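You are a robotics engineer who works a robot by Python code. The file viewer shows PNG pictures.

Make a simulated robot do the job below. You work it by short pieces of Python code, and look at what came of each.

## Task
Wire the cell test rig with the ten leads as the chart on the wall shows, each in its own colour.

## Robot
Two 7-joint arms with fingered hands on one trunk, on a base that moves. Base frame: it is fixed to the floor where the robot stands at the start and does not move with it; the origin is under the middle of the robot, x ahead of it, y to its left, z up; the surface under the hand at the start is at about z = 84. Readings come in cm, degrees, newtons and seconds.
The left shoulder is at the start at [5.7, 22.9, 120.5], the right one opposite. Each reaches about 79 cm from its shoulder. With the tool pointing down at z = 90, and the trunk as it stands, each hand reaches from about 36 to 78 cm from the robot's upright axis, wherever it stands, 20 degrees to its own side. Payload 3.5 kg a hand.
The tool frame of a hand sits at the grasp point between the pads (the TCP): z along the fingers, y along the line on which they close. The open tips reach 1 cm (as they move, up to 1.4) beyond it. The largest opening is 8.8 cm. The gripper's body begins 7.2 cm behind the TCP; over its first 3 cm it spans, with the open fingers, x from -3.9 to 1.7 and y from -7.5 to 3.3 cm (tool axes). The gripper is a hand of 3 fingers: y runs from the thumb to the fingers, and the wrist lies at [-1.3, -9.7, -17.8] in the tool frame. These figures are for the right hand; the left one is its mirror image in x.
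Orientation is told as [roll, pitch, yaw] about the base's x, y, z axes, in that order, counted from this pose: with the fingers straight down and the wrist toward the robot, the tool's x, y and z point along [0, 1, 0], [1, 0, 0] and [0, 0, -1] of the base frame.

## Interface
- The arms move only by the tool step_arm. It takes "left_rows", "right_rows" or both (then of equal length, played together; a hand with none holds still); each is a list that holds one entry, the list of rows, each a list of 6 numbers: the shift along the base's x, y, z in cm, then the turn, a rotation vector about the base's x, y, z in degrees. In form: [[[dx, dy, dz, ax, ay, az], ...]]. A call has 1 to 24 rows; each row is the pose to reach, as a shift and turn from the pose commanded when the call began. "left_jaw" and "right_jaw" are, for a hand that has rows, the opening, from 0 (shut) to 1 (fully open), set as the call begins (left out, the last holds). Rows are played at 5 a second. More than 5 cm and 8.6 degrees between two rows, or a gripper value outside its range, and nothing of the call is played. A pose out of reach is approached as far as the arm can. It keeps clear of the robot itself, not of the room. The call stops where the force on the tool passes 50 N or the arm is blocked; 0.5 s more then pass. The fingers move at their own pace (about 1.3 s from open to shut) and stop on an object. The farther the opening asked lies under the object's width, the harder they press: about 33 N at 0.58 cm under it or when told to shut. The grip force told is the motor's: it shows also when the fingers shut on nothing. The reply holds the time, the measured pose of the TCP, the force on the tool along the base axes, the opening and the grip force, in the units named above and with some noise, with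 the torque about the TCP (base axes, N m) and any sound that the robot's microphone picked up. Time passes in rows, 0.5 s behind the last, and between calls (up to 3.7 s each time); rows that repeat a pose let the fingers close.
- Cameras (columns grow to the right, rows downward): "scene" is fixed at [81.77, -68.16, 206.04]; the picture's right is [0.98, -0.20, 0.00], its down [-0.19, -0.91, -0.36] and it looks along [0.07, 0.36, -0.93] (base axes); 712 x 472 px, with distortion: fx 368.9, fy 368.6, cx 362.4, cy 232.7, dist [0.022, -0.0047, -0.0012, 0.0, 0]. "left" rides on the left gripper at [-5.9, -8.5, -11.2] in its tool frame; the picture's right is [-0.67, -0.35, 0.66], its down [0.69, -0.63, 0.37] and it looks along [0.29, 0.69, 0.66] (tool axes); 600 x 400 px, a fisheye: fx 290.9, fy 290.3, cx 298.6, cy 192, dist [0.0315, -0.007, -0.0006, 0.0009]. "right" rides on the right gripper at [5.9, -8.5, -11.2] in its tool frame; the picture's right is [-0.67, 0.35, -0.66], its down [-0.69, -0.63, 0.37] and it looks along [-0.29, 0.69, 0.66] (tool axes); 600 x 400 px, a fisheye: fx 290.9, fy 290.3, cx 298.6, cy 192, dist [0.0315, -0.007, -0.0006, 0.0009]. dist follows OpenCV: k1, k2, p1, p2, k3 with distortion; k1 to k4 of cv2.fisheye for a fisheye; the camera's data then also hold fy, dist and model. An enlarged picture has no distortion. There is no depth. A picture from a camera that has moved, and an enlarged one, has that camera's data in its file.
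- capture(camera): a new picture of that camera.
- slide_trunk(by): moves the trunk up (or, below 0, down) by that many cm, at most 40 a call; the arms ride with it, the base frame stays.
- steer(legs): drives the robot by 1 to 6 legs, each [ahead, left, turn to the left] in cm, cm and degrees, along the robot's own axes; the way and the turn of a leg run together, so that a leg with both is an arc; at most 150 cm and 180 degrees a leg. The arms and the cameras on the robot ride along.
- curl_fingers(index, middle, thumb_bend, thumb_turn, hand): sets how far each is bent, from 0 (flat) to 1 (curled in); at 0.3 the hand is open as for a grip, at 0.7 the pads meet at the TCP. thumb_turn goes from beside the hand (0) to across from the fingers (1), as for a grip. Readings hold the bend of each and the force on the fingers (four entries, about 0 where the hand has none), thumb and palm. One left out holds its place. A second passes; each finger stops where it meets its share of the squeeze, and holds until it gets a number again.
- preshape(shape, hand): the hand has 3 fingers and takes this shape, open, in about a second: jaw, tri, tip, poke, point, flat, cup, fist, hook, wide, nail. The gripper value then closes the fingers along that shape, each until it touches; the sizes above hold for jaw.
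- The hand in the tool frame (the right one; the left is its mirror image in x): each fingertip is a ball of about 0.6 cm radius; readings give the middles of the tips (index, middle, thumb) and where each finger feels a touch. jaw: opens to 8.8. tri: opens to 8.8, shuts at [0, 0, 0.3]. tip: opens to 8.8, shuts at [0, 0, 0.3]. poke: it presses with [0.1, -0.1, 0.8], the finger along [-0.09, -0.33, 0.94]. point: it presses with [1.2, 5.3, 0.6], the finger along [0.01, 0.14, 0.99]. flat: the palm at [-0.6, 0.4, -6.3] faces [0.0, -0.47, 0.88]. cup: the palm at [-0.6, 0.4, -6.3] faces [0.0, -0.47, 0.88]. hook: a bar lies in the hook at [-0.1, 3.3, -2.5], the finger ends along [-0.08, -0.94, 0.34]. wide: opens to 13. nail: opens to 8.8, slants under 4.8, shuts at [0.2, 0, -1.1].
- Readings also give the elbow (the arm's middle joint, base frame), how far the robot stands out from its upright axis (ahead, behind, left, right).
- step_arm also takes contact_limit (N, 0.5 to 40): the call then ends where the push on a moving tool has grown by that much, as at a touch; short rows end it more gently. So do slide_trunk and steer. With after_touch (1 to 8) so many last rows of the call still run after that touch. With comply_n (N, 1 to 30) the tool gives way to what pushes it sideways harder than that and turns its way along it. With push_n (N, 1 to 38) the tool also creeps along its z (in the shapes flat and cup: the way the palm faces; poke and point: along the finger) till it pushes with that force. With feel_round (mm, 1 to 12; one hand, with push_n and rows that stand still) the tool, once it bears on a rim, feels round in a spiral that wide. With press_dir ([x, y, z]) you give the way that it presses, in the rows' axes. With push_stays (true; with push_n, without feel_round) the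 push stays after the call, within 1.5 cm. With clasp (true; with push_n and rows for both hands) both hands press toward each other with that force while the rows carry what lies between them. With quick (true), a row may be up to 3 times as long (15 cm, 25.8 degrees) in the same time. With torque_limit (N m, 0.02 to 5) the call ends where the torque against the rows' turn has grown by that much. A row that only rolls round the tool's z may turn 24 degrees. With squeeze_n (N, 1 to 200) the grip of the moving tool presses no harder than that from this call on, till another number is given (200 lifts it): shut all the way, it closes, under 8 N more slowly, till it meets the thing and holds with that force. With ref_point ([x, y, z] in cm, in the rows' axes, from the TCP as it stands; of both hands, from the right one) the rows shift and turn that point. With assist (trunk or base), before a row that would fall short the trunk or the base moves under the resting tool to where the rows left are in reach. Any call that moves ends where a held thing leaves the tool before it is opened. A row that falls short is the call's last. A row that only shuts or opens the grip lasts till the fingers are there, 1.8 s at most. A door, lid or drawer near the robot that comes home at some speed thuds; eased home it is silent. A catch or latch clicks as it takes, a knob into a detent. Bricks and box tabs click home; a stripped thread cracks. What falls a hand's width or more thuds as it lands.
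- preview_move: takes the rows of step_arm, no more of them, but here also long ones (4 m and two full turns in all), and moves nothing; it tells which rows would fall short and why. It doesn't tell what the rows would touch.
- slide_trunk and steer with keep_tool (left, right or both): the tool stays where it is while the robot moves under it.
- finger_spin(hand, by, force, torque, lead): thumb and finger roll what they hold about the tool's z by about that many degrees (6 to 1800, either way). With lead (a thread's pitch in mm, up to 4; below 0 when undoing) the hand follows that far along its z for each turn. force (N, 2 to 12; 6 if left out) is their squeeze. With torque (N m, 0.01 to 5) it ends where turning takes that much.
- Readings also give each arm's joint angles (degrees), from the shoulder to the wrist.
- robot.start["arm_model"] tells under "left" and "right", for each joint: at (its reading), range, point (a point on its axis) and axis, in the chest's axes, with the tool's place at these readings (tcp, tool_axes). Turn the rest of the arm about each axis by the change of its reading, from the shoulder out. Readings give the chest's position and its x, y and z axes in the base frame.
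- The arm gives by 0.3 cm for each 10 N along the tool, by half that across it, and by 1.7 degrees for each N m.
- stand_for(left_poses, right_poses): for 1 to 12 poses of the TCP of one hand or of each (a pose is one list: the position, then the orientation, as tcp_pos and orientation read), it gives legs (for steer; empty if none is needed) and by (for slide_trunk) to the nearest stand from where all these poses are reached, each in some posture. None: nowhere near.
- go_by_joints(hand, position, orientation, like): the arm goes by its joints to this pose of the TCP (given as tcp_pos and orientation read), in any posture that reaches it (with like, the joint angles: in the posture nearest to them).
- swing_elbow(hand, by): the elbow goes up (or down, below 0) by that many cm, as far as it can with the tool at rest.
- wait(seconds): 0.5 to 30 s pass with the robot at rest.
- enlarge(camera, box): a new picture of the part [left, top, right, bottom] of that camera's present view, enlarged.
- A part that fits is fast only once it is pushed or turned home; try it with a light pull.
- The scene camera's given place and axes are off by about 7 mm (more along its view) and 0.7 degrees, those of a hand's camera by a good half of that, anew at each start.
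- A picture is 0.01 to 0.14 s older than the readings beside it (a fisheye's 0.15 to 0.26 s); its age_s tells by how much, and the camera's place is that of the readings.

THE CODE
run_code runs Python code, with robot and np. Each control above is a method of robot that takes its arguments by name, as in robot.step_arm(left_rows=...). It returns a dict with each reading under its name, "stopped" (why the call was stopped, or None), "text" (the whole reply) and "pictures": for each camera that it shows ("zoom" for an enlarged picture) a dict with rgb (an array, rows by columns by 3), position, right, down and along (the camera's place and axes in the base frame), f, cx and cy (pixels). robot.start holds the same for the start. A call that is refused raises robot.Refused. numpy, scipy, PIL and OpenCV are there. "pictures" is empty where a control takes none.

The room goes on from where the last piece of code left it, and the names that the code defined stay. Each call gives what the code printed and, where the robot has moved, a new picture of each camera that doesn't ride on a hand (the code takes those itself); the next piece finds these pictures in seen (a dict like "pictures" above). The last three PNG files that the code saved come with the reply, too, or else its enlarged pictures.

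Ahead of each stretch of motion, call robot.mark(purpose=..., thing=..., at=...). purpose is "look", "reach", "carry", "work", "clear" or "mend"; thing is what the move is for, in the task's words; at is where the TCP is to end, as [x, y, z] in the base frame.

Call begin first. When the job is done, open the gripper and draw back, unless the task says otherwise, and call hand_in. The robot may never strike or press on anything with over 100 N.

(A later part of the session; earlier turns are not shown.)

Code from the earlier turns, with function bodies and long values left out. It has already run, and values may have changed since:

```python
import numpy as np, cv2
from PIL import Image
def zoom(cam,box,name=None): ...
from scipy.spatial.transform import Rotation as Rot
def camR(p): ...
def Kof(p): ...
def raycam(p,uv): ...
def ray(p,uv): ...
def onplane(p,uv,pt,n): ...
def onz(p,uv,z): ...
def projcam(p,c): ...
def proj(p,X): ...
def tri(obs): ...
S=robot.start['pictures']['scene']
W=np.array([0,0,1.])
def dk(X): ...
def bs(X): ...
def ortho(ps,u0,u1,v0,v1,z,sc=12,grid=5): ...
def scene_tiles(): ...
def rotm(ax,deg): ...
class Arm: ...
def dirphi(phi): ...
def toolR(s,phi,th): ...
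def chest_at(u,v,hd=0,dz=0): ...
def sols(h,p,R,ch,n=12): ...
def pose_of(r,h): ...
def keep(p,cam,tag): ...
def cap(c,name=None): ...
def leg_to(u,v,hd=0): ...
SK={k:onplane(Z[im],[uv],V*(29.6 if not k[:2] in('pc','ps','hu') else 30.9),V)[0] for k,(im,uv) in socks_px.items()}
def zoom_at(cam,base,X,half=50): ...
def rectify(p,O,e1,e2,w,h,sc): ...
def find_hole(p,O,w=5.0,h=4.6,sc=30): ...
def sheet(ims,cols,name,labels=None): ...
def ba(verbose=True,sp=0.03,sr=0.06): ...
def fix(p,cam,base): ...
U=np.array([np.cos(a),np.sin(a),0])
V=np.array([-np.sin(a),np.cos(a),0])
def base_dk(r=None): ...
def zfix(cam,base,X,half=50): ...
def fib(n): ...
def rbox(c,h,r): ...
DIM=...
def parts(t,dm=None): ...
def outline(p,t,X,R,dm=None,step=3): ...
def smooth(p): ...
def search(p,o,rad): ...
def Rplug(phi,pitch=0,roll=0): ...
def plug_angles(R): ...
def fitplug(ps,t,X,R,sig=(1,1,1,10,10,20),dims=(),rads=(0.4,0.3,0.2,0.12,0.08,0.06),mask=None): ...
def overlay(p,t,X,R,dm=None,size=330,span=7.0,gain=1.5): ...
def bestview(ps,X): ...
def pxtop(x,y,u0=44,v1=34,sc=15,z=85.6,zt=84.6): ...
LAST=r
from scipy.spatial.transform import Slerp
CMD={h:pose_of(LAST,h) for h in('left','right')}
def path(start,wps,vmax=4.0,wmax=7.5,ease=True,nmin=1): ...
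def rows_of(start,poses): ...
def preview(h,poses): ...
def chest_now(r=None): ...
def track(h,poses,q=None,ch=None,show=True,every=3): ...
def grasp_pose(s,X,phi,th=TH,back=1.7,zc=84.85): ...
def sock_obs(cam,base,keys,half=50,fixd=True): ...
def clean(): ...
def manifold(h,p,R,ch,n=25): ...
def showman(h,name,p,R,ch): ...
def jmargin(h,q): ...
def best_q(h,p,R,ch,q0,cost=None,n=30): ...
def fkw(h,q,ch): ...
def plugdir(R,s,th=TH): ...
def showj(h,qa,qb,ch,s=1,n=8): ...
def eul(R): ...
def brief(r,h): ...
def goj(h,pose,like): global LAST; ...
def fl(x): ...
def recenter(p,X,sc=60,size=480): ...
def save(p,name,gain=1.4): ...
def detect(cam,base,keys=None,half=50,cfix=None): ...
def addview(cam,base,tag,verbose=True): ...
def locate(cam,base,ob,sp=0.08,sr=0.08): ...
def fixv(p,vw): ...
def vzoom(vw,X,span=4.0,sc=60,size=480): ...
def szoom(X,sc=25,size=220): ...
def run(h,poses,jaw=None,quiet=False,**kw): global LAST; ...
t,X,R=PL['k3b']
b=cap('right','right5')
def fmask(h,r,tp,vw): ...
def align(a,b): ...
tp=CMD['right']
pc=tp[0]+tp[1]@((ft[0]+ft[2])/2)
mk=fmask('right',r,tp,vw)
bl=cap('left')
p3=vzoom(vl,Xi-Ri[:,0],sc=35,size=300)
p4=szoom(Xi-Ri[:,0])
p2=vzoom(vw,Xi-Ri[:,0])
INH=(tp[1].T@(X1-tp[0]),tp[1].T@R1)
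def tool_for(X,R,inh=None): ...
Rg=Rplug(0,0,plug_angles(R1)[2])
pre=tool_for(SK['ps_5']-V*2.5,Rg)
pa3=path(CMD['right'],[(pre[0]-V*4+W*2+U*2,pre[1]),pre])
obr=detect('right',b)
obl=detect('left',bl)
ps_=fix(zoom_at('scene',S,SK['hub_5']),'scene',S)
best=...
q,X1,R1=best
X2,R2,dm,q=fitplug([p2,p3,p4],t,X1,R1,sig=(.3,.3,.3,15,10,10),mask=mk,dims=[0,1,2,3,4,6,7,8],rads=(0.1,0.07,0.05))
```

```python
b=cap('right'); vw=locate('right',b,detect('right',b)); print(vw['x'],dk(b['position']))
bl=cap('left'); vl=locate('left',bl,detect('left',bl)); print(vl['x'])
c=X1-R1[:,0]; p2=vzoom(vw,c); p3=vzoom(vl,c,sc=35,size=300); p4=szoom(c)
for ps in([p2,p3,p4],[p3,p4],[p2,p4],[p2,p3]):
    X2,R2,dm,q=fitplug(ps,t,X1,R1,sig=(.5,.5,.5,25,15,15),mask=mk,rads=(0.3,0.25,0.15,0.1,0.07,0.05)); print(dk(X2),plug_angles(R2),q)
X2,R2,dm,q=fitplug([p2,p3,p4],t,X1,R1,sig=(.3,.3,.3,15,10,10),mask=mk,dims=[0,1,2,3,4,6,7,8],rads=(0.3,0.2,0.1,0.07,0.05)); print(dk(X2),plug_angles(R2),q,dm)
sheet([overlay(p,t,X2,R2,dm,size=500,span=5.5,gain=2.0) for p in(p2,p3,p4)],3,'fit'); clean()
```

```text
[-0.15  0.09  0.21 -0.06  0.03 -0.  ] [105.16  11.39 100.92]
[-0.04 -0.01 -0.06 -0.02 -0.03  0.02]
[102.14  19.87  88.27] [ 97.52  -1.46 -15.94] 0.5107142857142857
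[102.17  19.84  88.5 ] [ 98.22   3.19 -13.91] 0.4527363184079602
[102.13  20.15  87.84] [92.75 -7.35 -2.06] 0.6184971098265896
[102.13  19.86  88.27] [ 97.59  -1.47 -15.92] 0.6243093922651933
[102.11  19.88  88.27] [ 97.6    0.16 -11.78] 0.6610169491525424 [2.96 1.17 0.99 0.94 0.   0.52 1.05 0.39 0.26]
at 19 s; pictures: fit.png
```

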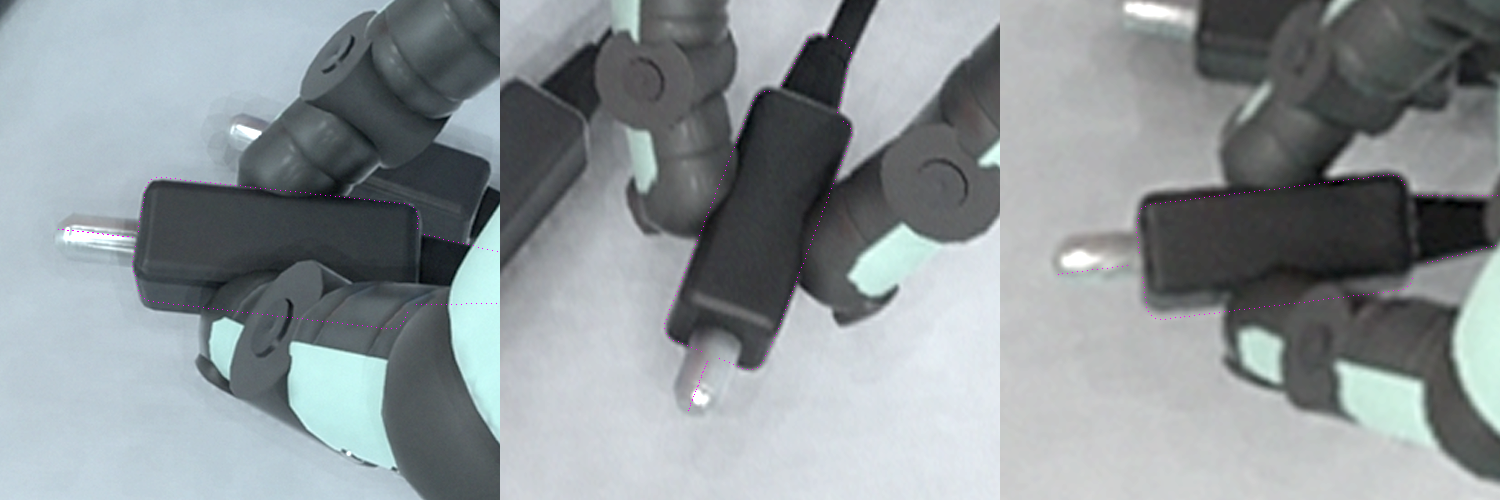

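```python
DIM['dc']=[2.95,1.14,1.12,0.95,0.54,0.54,1.03,0.39,0.26]
X1=bs([102.15,19.95,88.37]); R1=Rplug(96.5,0,-10)
INH=(tp[1].T@(X1-tp[0]),tp[1].T@R1)
def soften(start,poses,k=(0.6,0.9,1.0,1.0)):
    a=poses[-2] if len(poses)>1 else start; b=poses[-1]; sl=Slerp([0,1],Rot.from_matrix([a[1],b[1]]))
    return poses[:-1]+[(a[0]*(1-f)+b[0]*f,sl(f).as_matrix()) for f in k]
Rg=Rplug(0,0,-10); key='ps_5'
pre=tool_for(SK[key]-V*2.3,Rg)
pa3=soften(CMD['right'],path(CMD['right'],[(pre[0]-V*4+W*2+U*2,pre[1]),pre])); print(len(pa3),preview('right',pa3)['text'][:200])
r=run('right',pa3); print(r['right_fingertips'],r['right_finger forces'],r.get('right_touch'))
def views(h,c,other=True,scene=True):
    out=[]; info={}
    for cam in [h]+([{'right':'left','left':'right'}[h]] if other else []):
        b=cap(cam); vw=locate(cam,b,detect(cam,b)); info[cam]=vw; d=np.linalg.norm(c-vw['pos'])
        uv=proj(fixv(b,vw),c)[0]
        if 10<uv[0]<590 and 10<uv[1]<390: out.append(vzoom(vw,c,sc=min(60,1500/d),size=int(8*min(60,1500/d))))
    if scene: out.append(szoom(c))
    return out,info
tp=CMD['right']; Xi=tp[0]+tp[1]@INH[0]; Ri=tp[1]@INH[1]
ps,info=views('right',Xi-Ri[:,0]*0.5); print({c:(v['x'],v['n']) for c,v in info.items()})
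def marksock(im,p,X,R,key,size,span):
    sc=p['f']/np.linalg.norm(X-p['position']); c=proj(p,X-R[:,0]*1.2)[0]; k=size/(span*sc)
    uv=(proj(p,SK[key])[0]-c)*k+size/2; cv2.drawMarker(im,(int(round(uv[0])),int(round(uv[1]))),(0,255,0),cv2.MARKER_CROSS,9); return im
def showfit(ps,t,X,R,key=None,size=480,span=8.0,gain=1.7,name='fit'):
    ims=[overlay(p,t,X,R,size=size,span=span,gain=gain) for p in ps]
    if key: ims=[marksock(i,p,X,R,key,size,span) for i,p in zip(ims,ps)]
    sheet(ims,len(ims),name); clean()
showfit(ps,t,Xi,Ri,key); save(info['right']['base'],'a')
```

```text
19 every row is in reach
right fingertips at the last pose, as now bent (base frame): [[93.2, -12.8, 88.4], [89.7, -15.4, 91.6], [91.5, -11.9, 88.2]]
t 23.1 right tcp [89.11 26.87 88.73] ang [-16.4  -0.6  -0. ] F [-0.4 -0.2  0. ] w 0.34 gf 32.8 q [97, 3, -118, 40, 113, -106, -144] {'stopped': 'stopped in row 18 (right hand): the held thing left the tool; the commanded pose is now the measured one', "right joints allow a turn about the tool's z of": [150.0, -70.0], 'stopped in row 18 (right hand)': 'the held thing left the tool; the commanded pose is now the measured one'}
  !! stopped/off stopped in row 18 (right hand): the held thing left the tool; the commanded pose is now the measured one 0.7 0.6
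[[0.51, -1.37, -0.65], [-0.77, -0.19, -5.01], [1.7, 1.69, -1.11]] [0.0, 0.0, 0.0, 0.0, 0.0, 0.0] None
{'right': (array([-0.21, -0.08,  0.15,  0.04, -0.03,  0.  ]), 4), 'left': (array([ 0.04, -0.03, -0.05,  0.04, -0.05,  0.05]), 17)}
at 23 s; pictures: scene, fit.png, a.png
```

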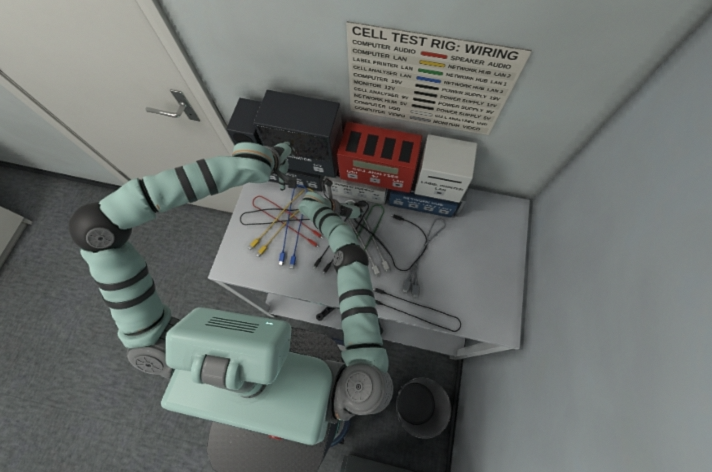

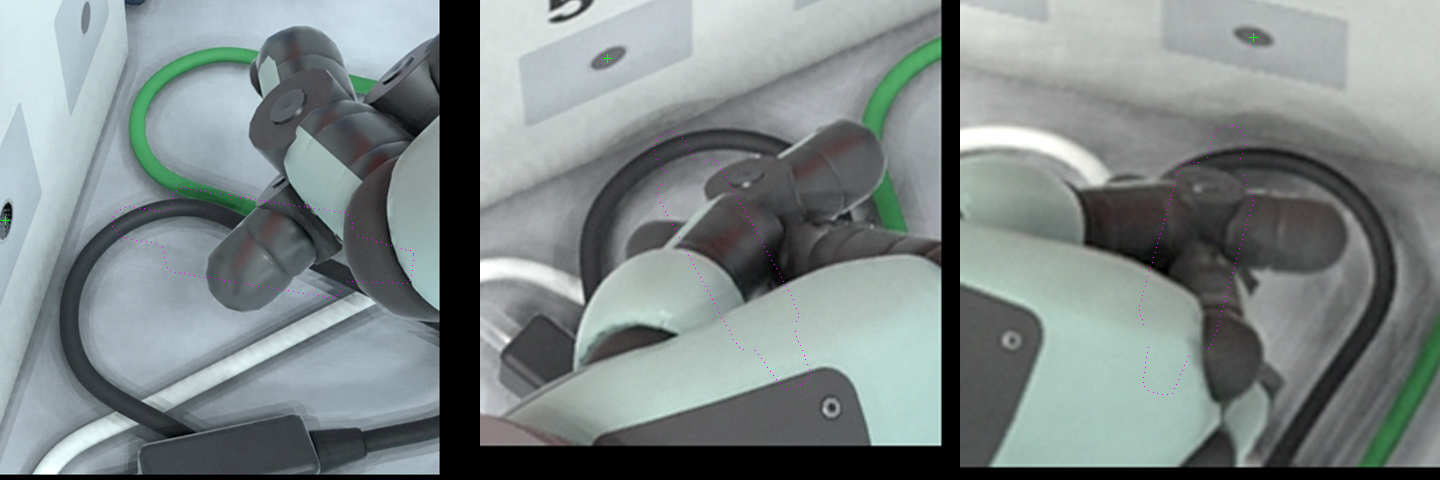

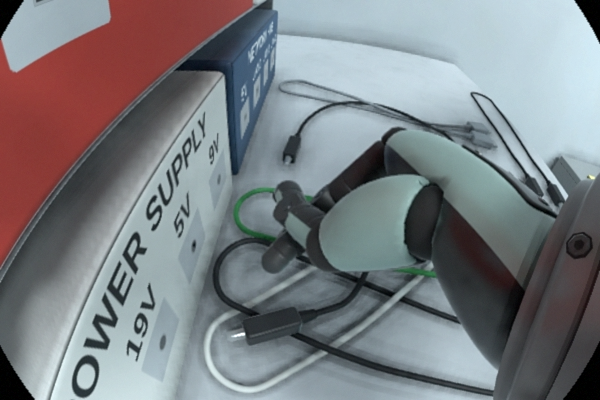

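```python
vw=info['right']; vl=info['left']; bf=fixv(vw['base'],vw)
Xs=onz(bf,[(247,329),(299,319)],85.1); print(dk(Xs)); d=dk(Xs[0]-Xs[1]); ph=np.degrees(np.arctan2(-d[0],d[1])); print(ph)
ps=[vzoom(vw,Xs.mean(0)),vzoom(vl,Xs.mean(0),sc=35,size=300)]
X2,R2,dm,q=fitplug(ps,'dc',Xs[0],Rplug(ph),sig=(.5,.5,.5,15,10,20),rads=(0.4,0.3,0.2,0.1,0.07)); print(dk(X2),plug_angles(R2),q)
showfit(ps,'dc',X2,R2)
def topview(name='top',box=(44,136,-11,34),sc=15,z=84.9):
    T=[fix(p,'scene',S) for p in scene_tiles()]; ortho(T,*box,z,sc=sc).save(name+'.png'); clean(); return T
T1=topview()
Image.fromarray(np.asarray(ortho([fixv(zoom('left',[360,120,600,400]),vl)],70,112,0,33,84.8,sc=20))).save('b.png'); clean()
```

```text
[[85.9  28.32 85.1 ]
 [86.84 25.59 85.1 ]]
18.9555341196335
[85.49 28.35 85.59] [24.31  1.85  8.69] 0.5794392523364486
at 23 s; pictures: fit.png, top.png, b.png
```

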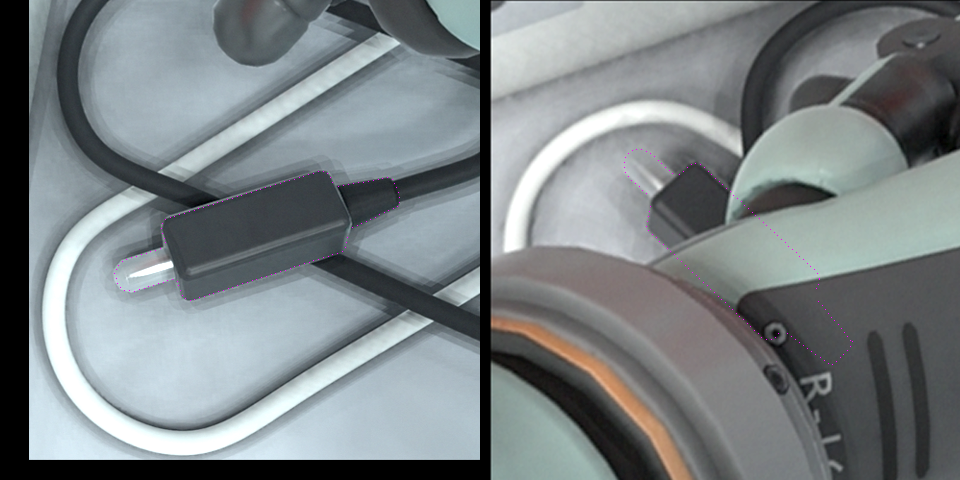

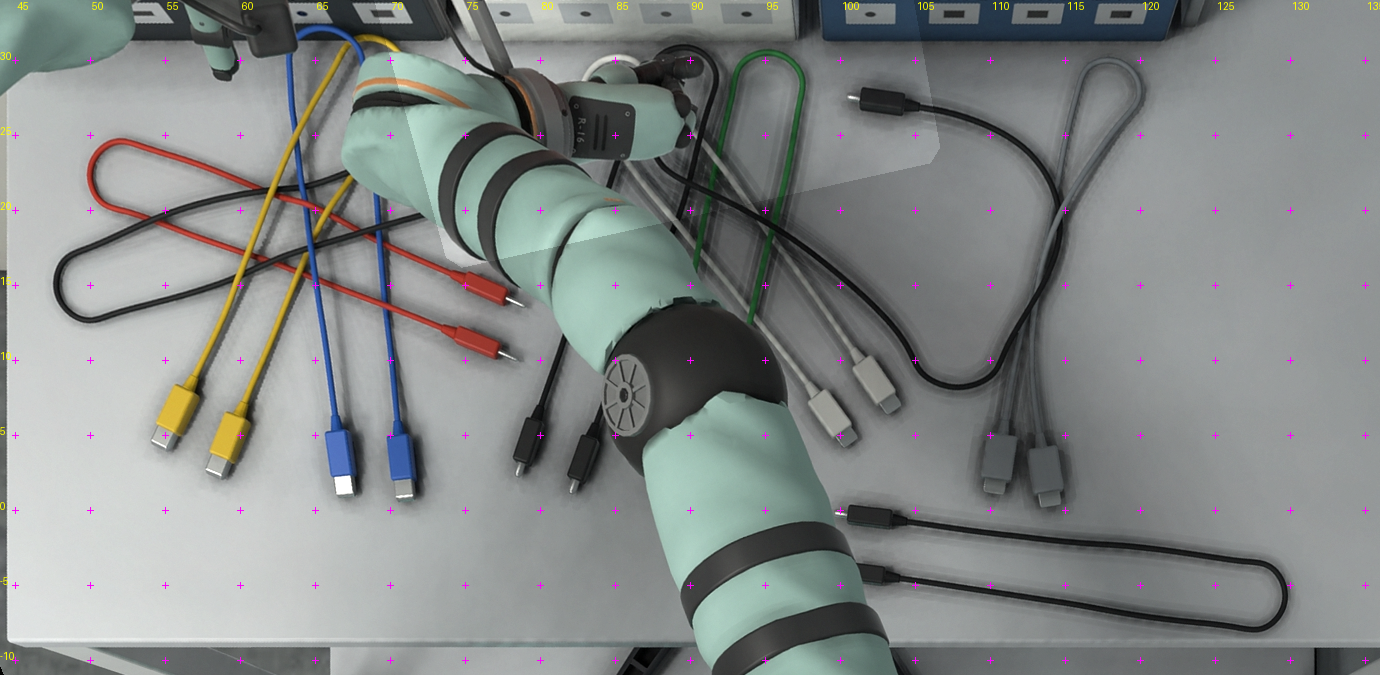

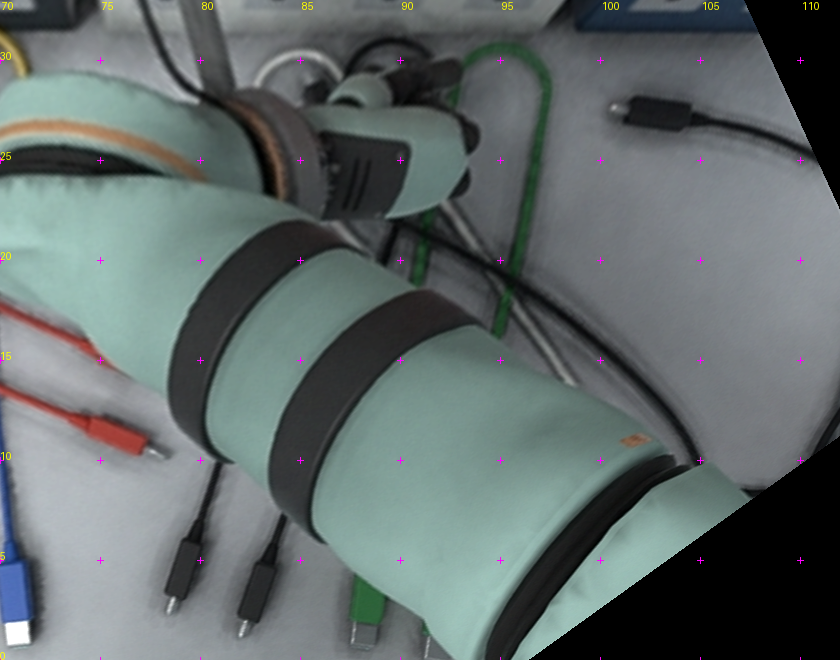

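```python
g=grasp_pose(1,X2,24.3,back=1.5,zc=85.65)
robot.mark(purpose='mend',thing='black lead, dropped plug',at=fl(g[0]))
ps=soften(CMD['right'],path(CMD['right'],[(g[0]+W*2.2,g[1])],vmax=1.2)); print(preview('right',ps)['text'][:100])
r=run('right',ps,jaw=2.5,squeeze_n=7); print(r['right_fingertips'],r['right_bend'])
ps,info=views('right',X2-R2[:,0]); print({c:(v['x'],v['n']) for c,v in info.items()})
showfit(ps,'dc',X2,R2)
```

```text
every row is in reach
right fingertips at the last pose, as now bent (base frame): [[88.1, -12.2, 88
t 25.8 right tcp [86.14 26.79 87.99] ang [24.1  0.1  0.4] F [-0.4  0.1 -0.5] w 2.29 gf 0.2 q [101, 21, -119, 77, 73, -80, -155] {"right joints allow a turn about the tool's z of": [360.0, -90.0]}
[[0.0, 1.8, 0.24], [-0.72, -0.29, -3.98], [0.02, -1.89, 0.29]] [0.58, 0.93, 0.6, 1.0]
{'right': (array([-0.05, -0.01,  0.02,  0.02, -0.  , -0.02]), 8), 'left': (array([ 0.07, -0.06, -0.04,  0.02, -0.06,  0.05]), 18)}
at 26 s; pictures: scene, fit.png
```

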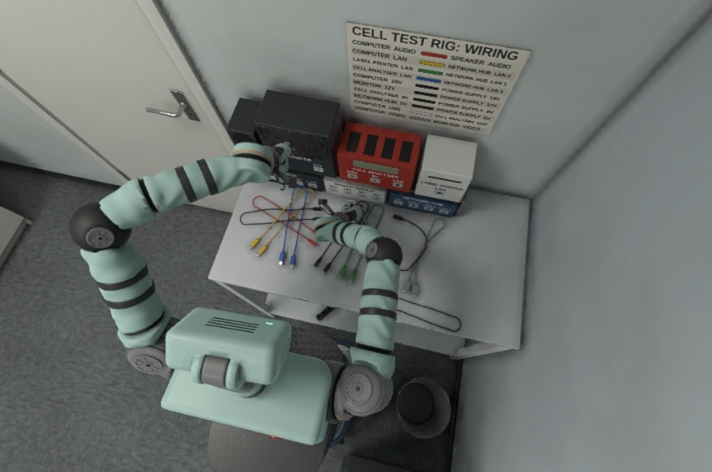

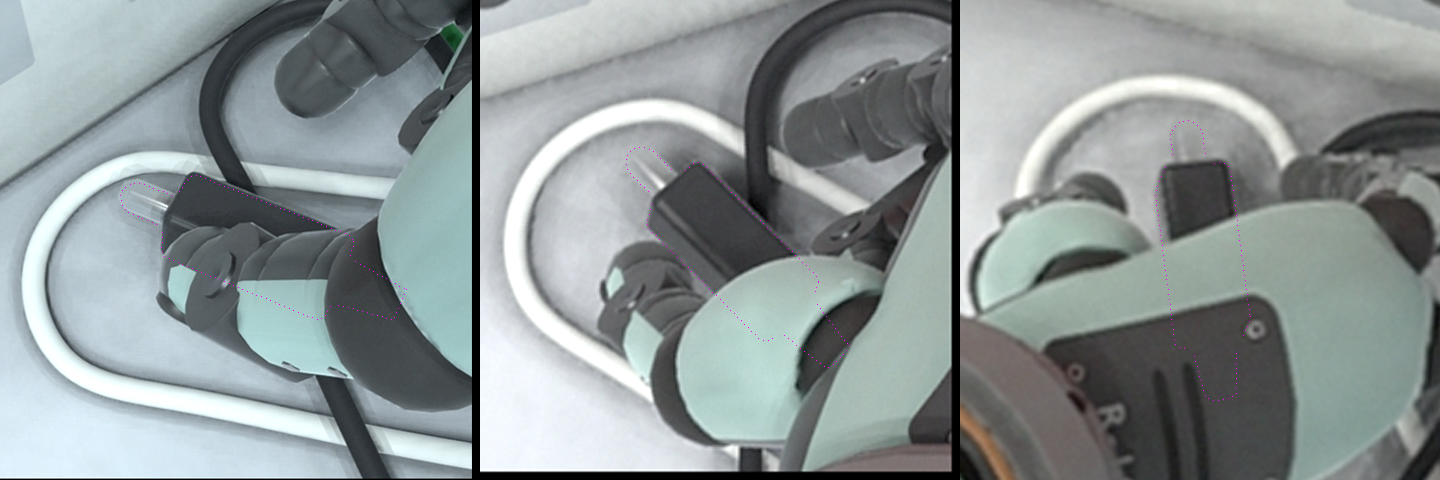

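```python
def fing(r,h): print('   tips',r[h+'_fingertips'],'ff',r[h+'_finger forces'],'touch',r.get(h+'_touch'),'bend',r[h+'_bend'])
r=run('right',[(g[0]+W*z,g[1]) for z in(1.4,0.6,0.15,0)])
r=run('right',[g]*7,jaw=0,squeeze_n=7); fing(r,'right')
```

```text
t 26.9 right tcp [86.29 26.9  85.79] ang [24.1  0.1  0.4] F [-0.   0.5  0.5] w 2.29 gf 0.0 q [98, 19, -120, 74, 71, -78, -155] {"right joints allow a turn about the tool's z of": [360.0, -90.0]}
t 29.2 right tcp [86.29 26.9  85.79] ang [24.1  0.1  0.4] F [-0.4  0.3  0.7] w 0.87 gf 7.3 q [98, 19, -120, 74, 71, -78, -155] {"right joints allow a turn about the tool's z of": [360.0, -90.0]}
   tips [[0.07, 1.03, 0.31], [-0.67, -0.21, -4.94], [-0.09, -0.96, 0.24]] ff [6.8, 0.1, 0.0, 0.0, 6.7, 0.0] touch [[0.12, 0.69, 0.28], None, [-0.01, -0.51, 0.3]] bend [0.66, 1.0, 0.67, 1.0]
at 29 s; pictures: scene
```

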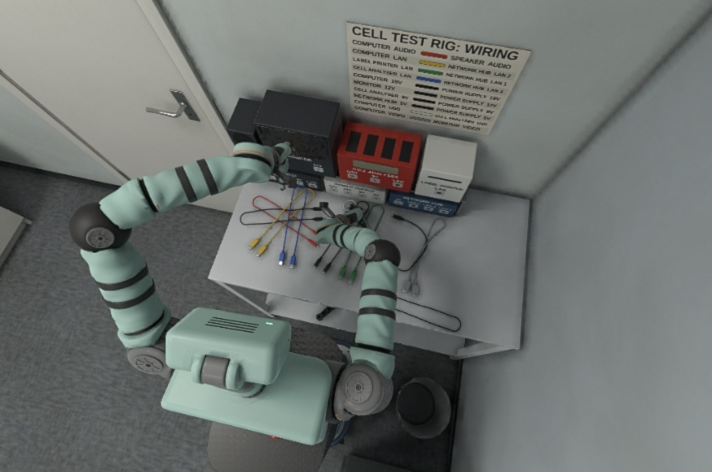

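```python
tp=CMD['right']; ft=np.array(r['right_fingertips']); pc=tp[0]+tp[1]@((ft[0]+ft[2])/2); pl=tp[1]@(ft[0]-ft[2])
Ri=align(-R2[:,1],pl)@R2; Xi=pc+Ri[:,0]*1.5-W*0.05; print(plug_angles(Ri))
INH=(tp[1].T@(Xi-tp[0]),tp[1].T@Ri)
robot.mark(purpose='carry',thing='black lead, first plug to POWER SUPPLY 5V',at=fl(SK['ps_5']-V*1.7))
Rg=Rplug(0,0,plug_angles(Ri)[2]); pre=tool_for(SK[key]-V*2.3,Rg)
pa3=soften(CMD['right'],path(CMD['right'],[(tp[0]+W*1.8,tp[1]),pre],vmax=1.5)); print(len(pa3),preview('right',pa3)['text'][:22])
r=run('right',pa3); fing(r,'right')
tp=CMD['right']; Xi=tp[0]+tp[1]@INH[0]; Ri=tp[1]@INH[1]
ps,info=views('right',Xi-Ri[:,0]*0.5); print({c:(v['x'],v['n']) for c,v in info.items()})
mk=fmask('right',r,tp,None)
X1,R1,dm,q=fitplug(ps,'dc',Xi,Ri,sig=(.3,.15,.2,10,8,8),mask=mk,rads=(0.3,0.2,0.15,0.1,0.07,0.05)); print(dk(X1-SK[key]),plug_angles(R1),q)
showfit(ps,'dc',X1,R1,key)
```

```text
[29.17  2.16 -1.41]
10 every row is in reach

t 31.3 right tcp [88.81 27.48 88.47] ang [-4.8 -2.1 -0.1] F [ 0.1 -0.7  0.4] w 0.87 gf 6.9 q [97, 10, -115, 53, 100, -100, -149] {"right joints allow a turn about the tool's z of": [170.0, -70.0]}
   tips [[0.07, 1.03, 0.31], [-0.67, -0.21, -4.94], [0.17, -0.98, 0.33]] ff [6.8, 0.0, 0.0, 0.0, 6.6, 0.0] touch [[0.05, 0.69, 0.31], None, [0.14, -0.52, 0.28]] bend [0.66, 1.0, 0.67, 1.0]
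{'right': (array([-0.05,  0.  ,  0.14,  0.07, -0.21, -0.27]), 4), 'left': (array([ 0.08, -0.07, -0.05,  0.02, -0.06,  0.06]), 17)}
[ 0.19 -2.25  0.13] [-3.22  3.13  4.63] 0.39932885906040266
at 31 s; pictures: scene, fit.png
```

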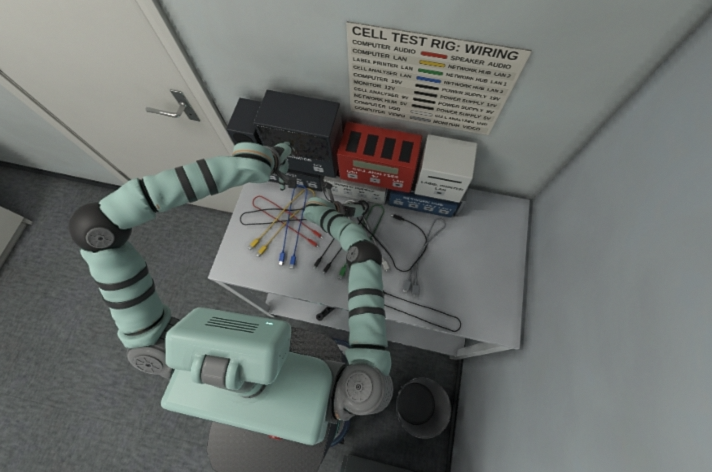

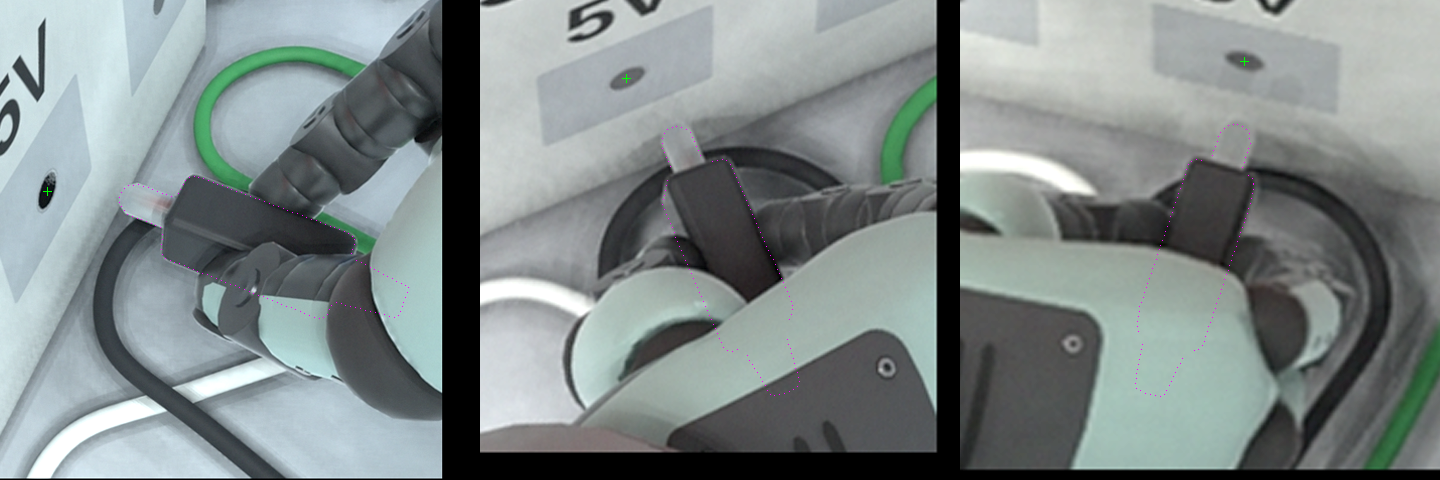

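```python
INH=(tp[1].T@(X1-tp[0]),tp[1].T@R1); Rg=Rplug(0,0,plug_angles(R1)[2])
def at_depth(gap,off=np.zeros(3)): return tool_for(SK[key]-V*gap+off,Rg)
robot.mark(purpose='work',thing='black lead plug into POWER SUPPLY 5V',at=fl(at_depth(0)[0]))
ps=path(CMD['right'],[at_depth(1.5)],vmax=0.4,wmax=2,ease=False)+[at_depth(x) for x in(1.3,1.15,1.0,0.9,0.8,0.7,0.6,0.5,0.45,0.45,0.45)]
r=run('right',ps,contact_limit=3); fing(r,'right')
def measure(h,t,key=None,other=True,sig=(.3,.15,.2,10,8,8),show=True,rads=(0.3,0.2,0.15,0.1,0.07,0.05)):
    global info,PS
    tp=CMD[h]; Xi=tp[0]+tp[1]@INH[0]; Ri=tp[1]@INH[1]
    PS,info=views(h,Xi-Ri[:,0]*0.5,other); mk=fmask(h,LAST,tp,None)
    X1,R1,dm,q=fitplug(PS,t,Xi,Ri,sig=sig,mask=mk,rads=rads)
    print('  plug',dk(X1-SK[key]) if key else dk(X1),plug_angles(R1).round(1),'q',round(q,2),'moved',dk(X1-Xi),{c:(v['n'],round(v['res'],1)) for c,v in info.items()})
    if show: showfit(PS,t,X1,R1,key)
    return X1,R1
X1,R1=measure('right','dc',key)
```

```text
t 34.2 right tcp [88.66 29.08 88.47] ang [-1.7 -5.3  0. ] F [-1.2 -1.4 -1.1] w 0.76 gf 7.3 q [96, 10, -112, 47, 98, -97, -160] {'stopped': "stopped in row 12 (right hand): the force on the tool changed by as much as was asked; the commanded pose now lies on the row's line, as far along as the tool got", "right joints allow a turn about the tool's z of": [30.0, -50.0], 'stopped in row 12 (right hand)': "the force on the tool changed by as much as was asked; the commanded pose now lies on the row's line, as far along as the tool got"}
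  !! stopped/off stopped in row 12 (right hand): the force on the tool changed by as much as was asked; the commanded pose now lies on the row's line, as far along as the tool got 0.21 0.3
   tips [[0.07, 1.03, 0.31], [-0.67, -0.21, -4.94], [0.04, -0.89, 0.27]] ff [7.1, 0.0, 0.1, 0.0, 7.4, 0.1] touch [[0.09, 0.72, 0.23], None, [0.11, -0.57, 0.33]] bend [0.66, 1.0, 0.68, 1.0]
  plug [ 0.02 -0.76  0.03] [ -5.6 -10.8   5.9] q 0.47 moved [ 0.  -0.1  0. ] {'right': (2, np.float64(0.5)), 'left': (16, np.float64(0.5))}
at 34 s; pictures: scene, fit.png
```

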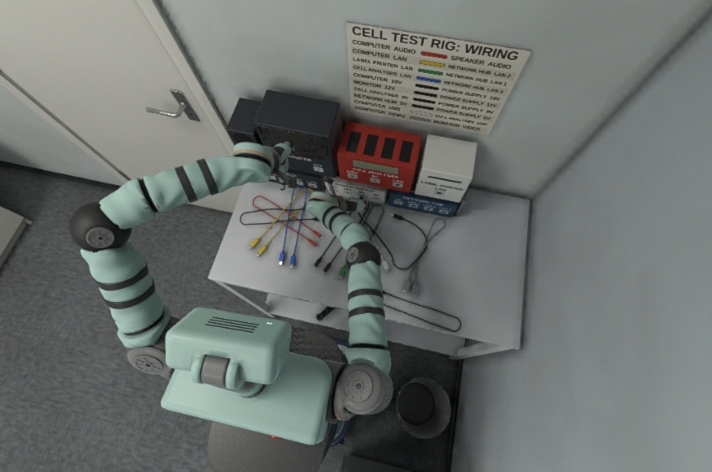

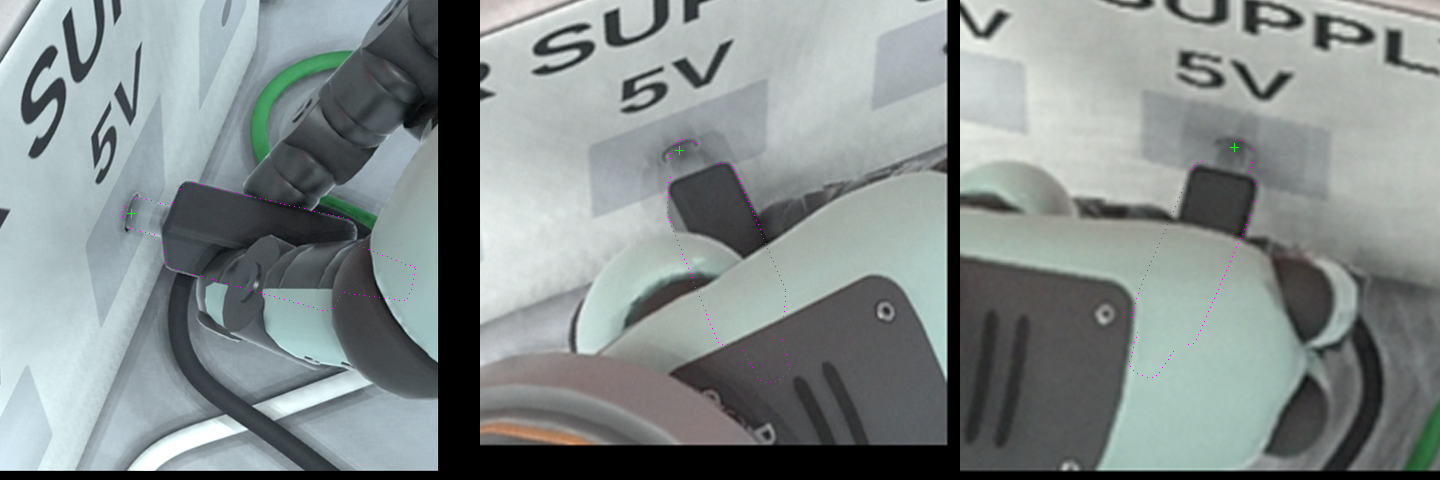

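```python
print(LAST['right_moment'])
ims=[vzoom(info['right'],SK[key]-V*1.2,sc=110,size=660)['rgb'],vzoom(info['left'],SK[key]-V*1.2,sc=110,size=660)['rgb']]
sheet([(255*np.clip(i/255*1.5,0,1)**0.8).astype(np.uint8) for i in ims],2,'fit'); clean()
```

```text
[0.02, -0.03, 0.02]
at 34 s; pictures: fit.png
```

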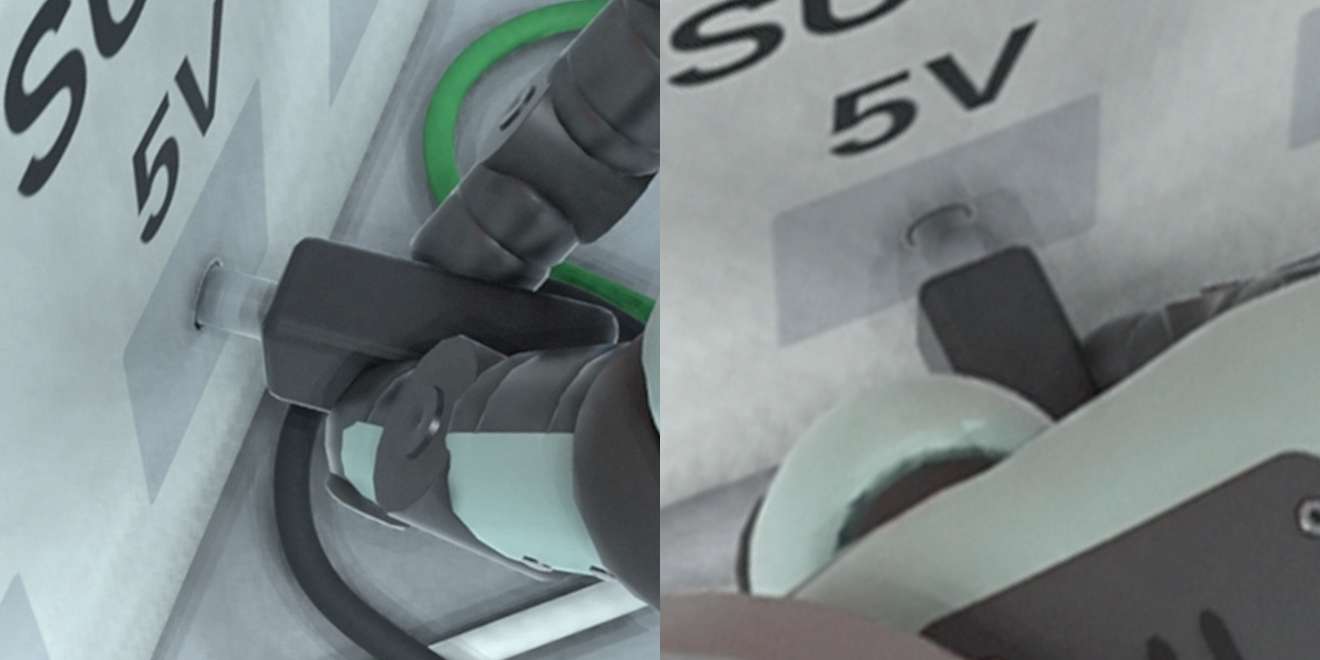

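```python
CMD['right']=at_depth(0.68)
ps=[at_depth(x) for x in np.arange(0.6,-0.31,-0.1)]+[at_depth(-0.3)]*2
r=run('right',ps,contact_limit=8); fing(r,'right')
X1,R1=measure('right','dc',key,rads=(0.5,0.3,0.2,0.15,0.1,0.07))
```

```text
t 36.8 right tcp [88.7  29.87 88.43] ang [-1.7 -5.4 -0. ] F [ 0.  -5.7 -0.4] w 0.75 gf 7.4 q [94, 8, -112, 41, 98, -96, -163] {"right joints allow a turn about the tool's z of": [20.0, -30.0]}
   tips [[0.07, 1.03, 0.31], [-0.67, -0.21, -4.94], [0.11, -0.76, 0.17]] ff [5.8, 0.0, 0.1, 0.0, 6.4, 0.1] touch [[0.08, 0.68, 0.27], None, [0.07, -0.5, 0.21]] bend [0.67, 1.0, 0.68, 1.0]
  plug [0.05 0.37 0.15] [ -7.  -11.3   3.1] q 0.18 moved [0.05 0.07 0.15] {'right': (1, np.float64(0.3)), 'left': (17, np.float64(0.6))}
at 37 s; pictures: scene, fit.png
```

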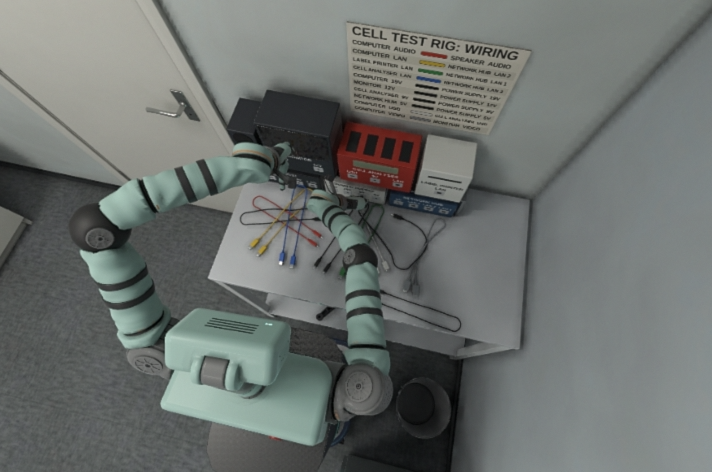

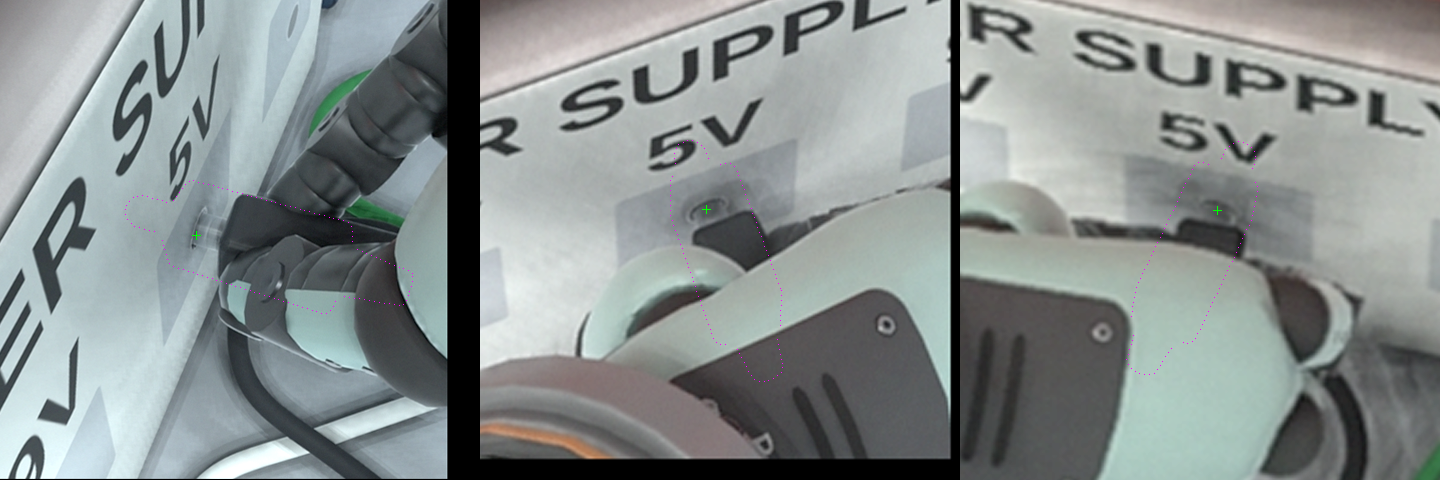

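```python
c0=CMD['right']
ps=[(c0[0]-V*0.08,c0[1])]*6+[(c0[0]+V*x,c0[1]) for x in np.arange(0.05,0.71,0.08)]+[(c0[0]+V*0.69,c0[1])]*2
r=run('right',ps,jaw=0,squeeze_n=15); fing(r,'right')
def closeup(h,X,sc=90,size=520,name='fit'):
    global info
    info={}; ims=[]
    for cam in(h,{'right':'left','left':'right'}[h]):
        b=cap(cam); vw=locate(cam,b,[]); info[cam]=vw
        ims.append(vzoom(vw,X,sc=sc,size=size)['rgb'])
    ims.append(szoom(X,sc=sc,size=size)['rgb'])
    sheet([(255*np.clip(i/255*1.5,0,1)**0.8).astype(np.uint8) for i in ims],3,name); clean()
closeup('right',SK[key]-V*1.2)
```

```text
t 40.3 right tcp [88.66 30.59 88.38] ang [-1.7 -5.3  0. ] F [-0.7 -8.6  1.4] w 0.68 gf 14.9 q [93, 6, -111, 36, 97, -95, -167] {"right joints allow a turn about the tool's z of": [10.0, -20.0], 'heard': 'snap'}
   tips [[0.09, 0.84, 0.27], [-0.67, -0.21, -4.94], [-0.02, -0.78, 0.22]] ff [14.6, 0.0, 0.1, 0.0, 15.4, 0.0] touch [[0.07, 0.72, 0.28], None, [0.0, -0.51, 0.21]] bend [0.67, 1.0, 0.69, 1.0]
at 40 s; pictures: scene, fit.png
```

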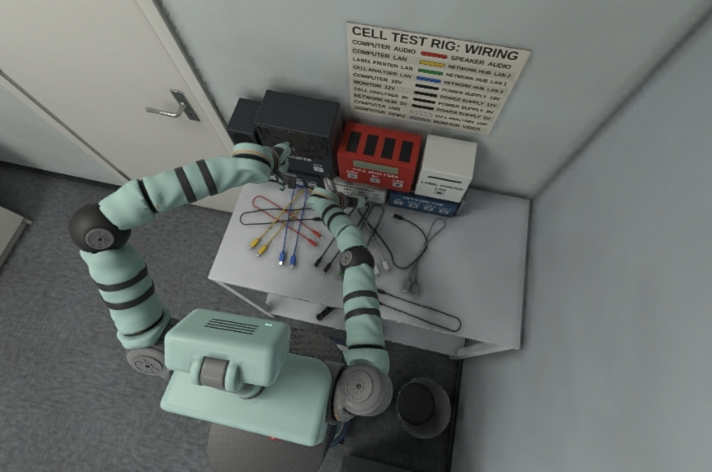

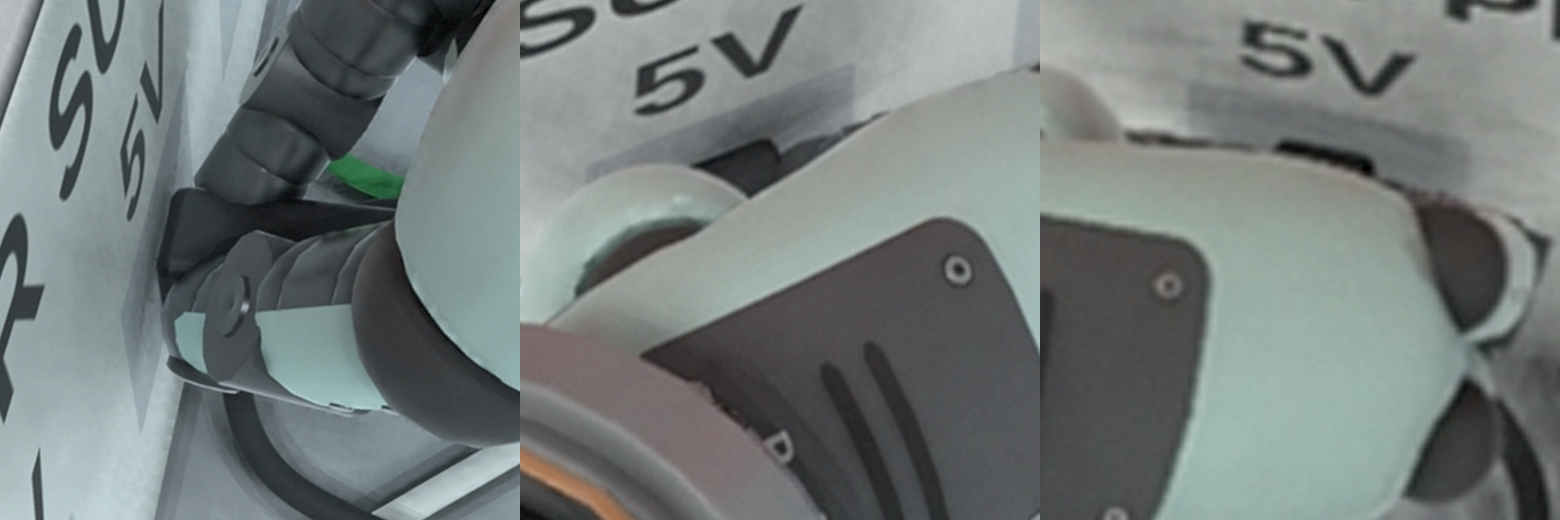

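```python
c0=CMD['right']
r=run('right',[(c0[0]-V*x,c0[1]) for x in(0.15,0.27,0.35,0.35,0.35)]); fing(r,'right')
print(r['text'][r['text'].find('right_tcp'):][:300])
```

```text
t 41.4 right tcp [88.67 30.41 88.37] ang [-1.7 -5.2 -0.1] F [-0.4 -2.9  1.1] w 0.68 gf 15.6 q [94, 7, -111, 38, 97, -95, -165] {"right joints allow a turn about the tool's z of": [10.0, -20.0]}
   tips [[0.09, 0.84, 0.27], [-0.67, -0.21, -4.94], [0.15, -0.82, 0.17]] ff [13.7, 0.1, 0.0, 0.0, 15.1, 0.1] touch [[0.13, 0.66, 0.29], None, [0.07, -0.49, 0.21]] bend [0.67, 1.0, 0.68, 1.0]
right_tcp_pos: [93.21, -9.94, 88.37]
right_orientation: [34.8, -0.1, -26.7]
right_wrist_force: [-1.6, -2.4, 1.1]
right_mean force: [-2.15, -2.49, 0.55]
right_moment: [0.01, -0.01, 0.02]
right_gripper_width: 0.68
right_gripper_force: 15.6
right_shape: tip
right_bend: [0.67, 1.0, 0.68, 1.0]
right_fing
at 41 s; pictures: scene
```

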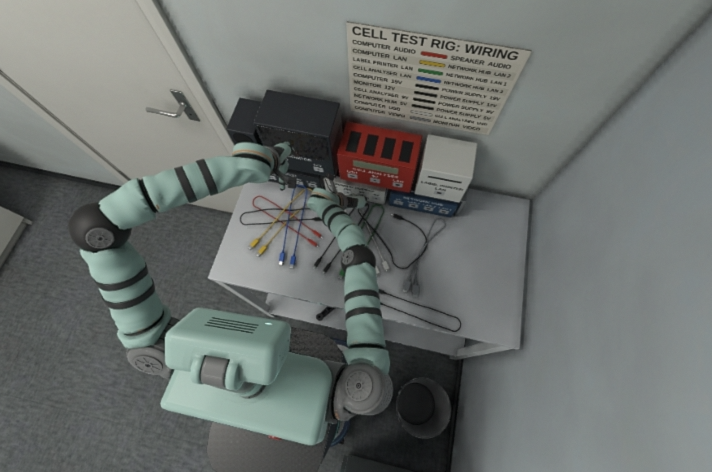

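```python
c0=CMD['right']
r=run('right',[(c0[0]-V*x,c0[1]) for x in(0.15,0.27,0.35,0.35,0.35)]); fing(r,'right'); print(dk(r['right_mean force']))
vw=info['right']; bf=fixv(vw['base'],vw); save(cap('right'),'a')
T1=topview(box=(84,136,-11,34),sc=18)
```

```text
t 42.5 right tcp [88.62 30.24 88.31] ang [-1.4 -5.2 -0.2] F [-2.2  4.6 -0.7] w 0.68 gf 14.7 q [94, 8, -111, 41, 97, -96, -164] {"right joints allow a turn about the tool's z of": [20.0, -30.0]}
   tips [[0.09, 0.84, 0.27], [-0.67, -0.21, -4.94], [0.33, -0.76, 0.16]] ff [12.2, 0.0, 0.1, 0.1, 14.2, 0.0] touch [[0.12, 0.69, 0.28], None, [0.3, -0.53, 0.36]] bend [0.68, 1.0, 0.69, 1.0]
[-1.74  4.31 -0.59]
at 43 s; pictures: scene, a.png, top.png
```

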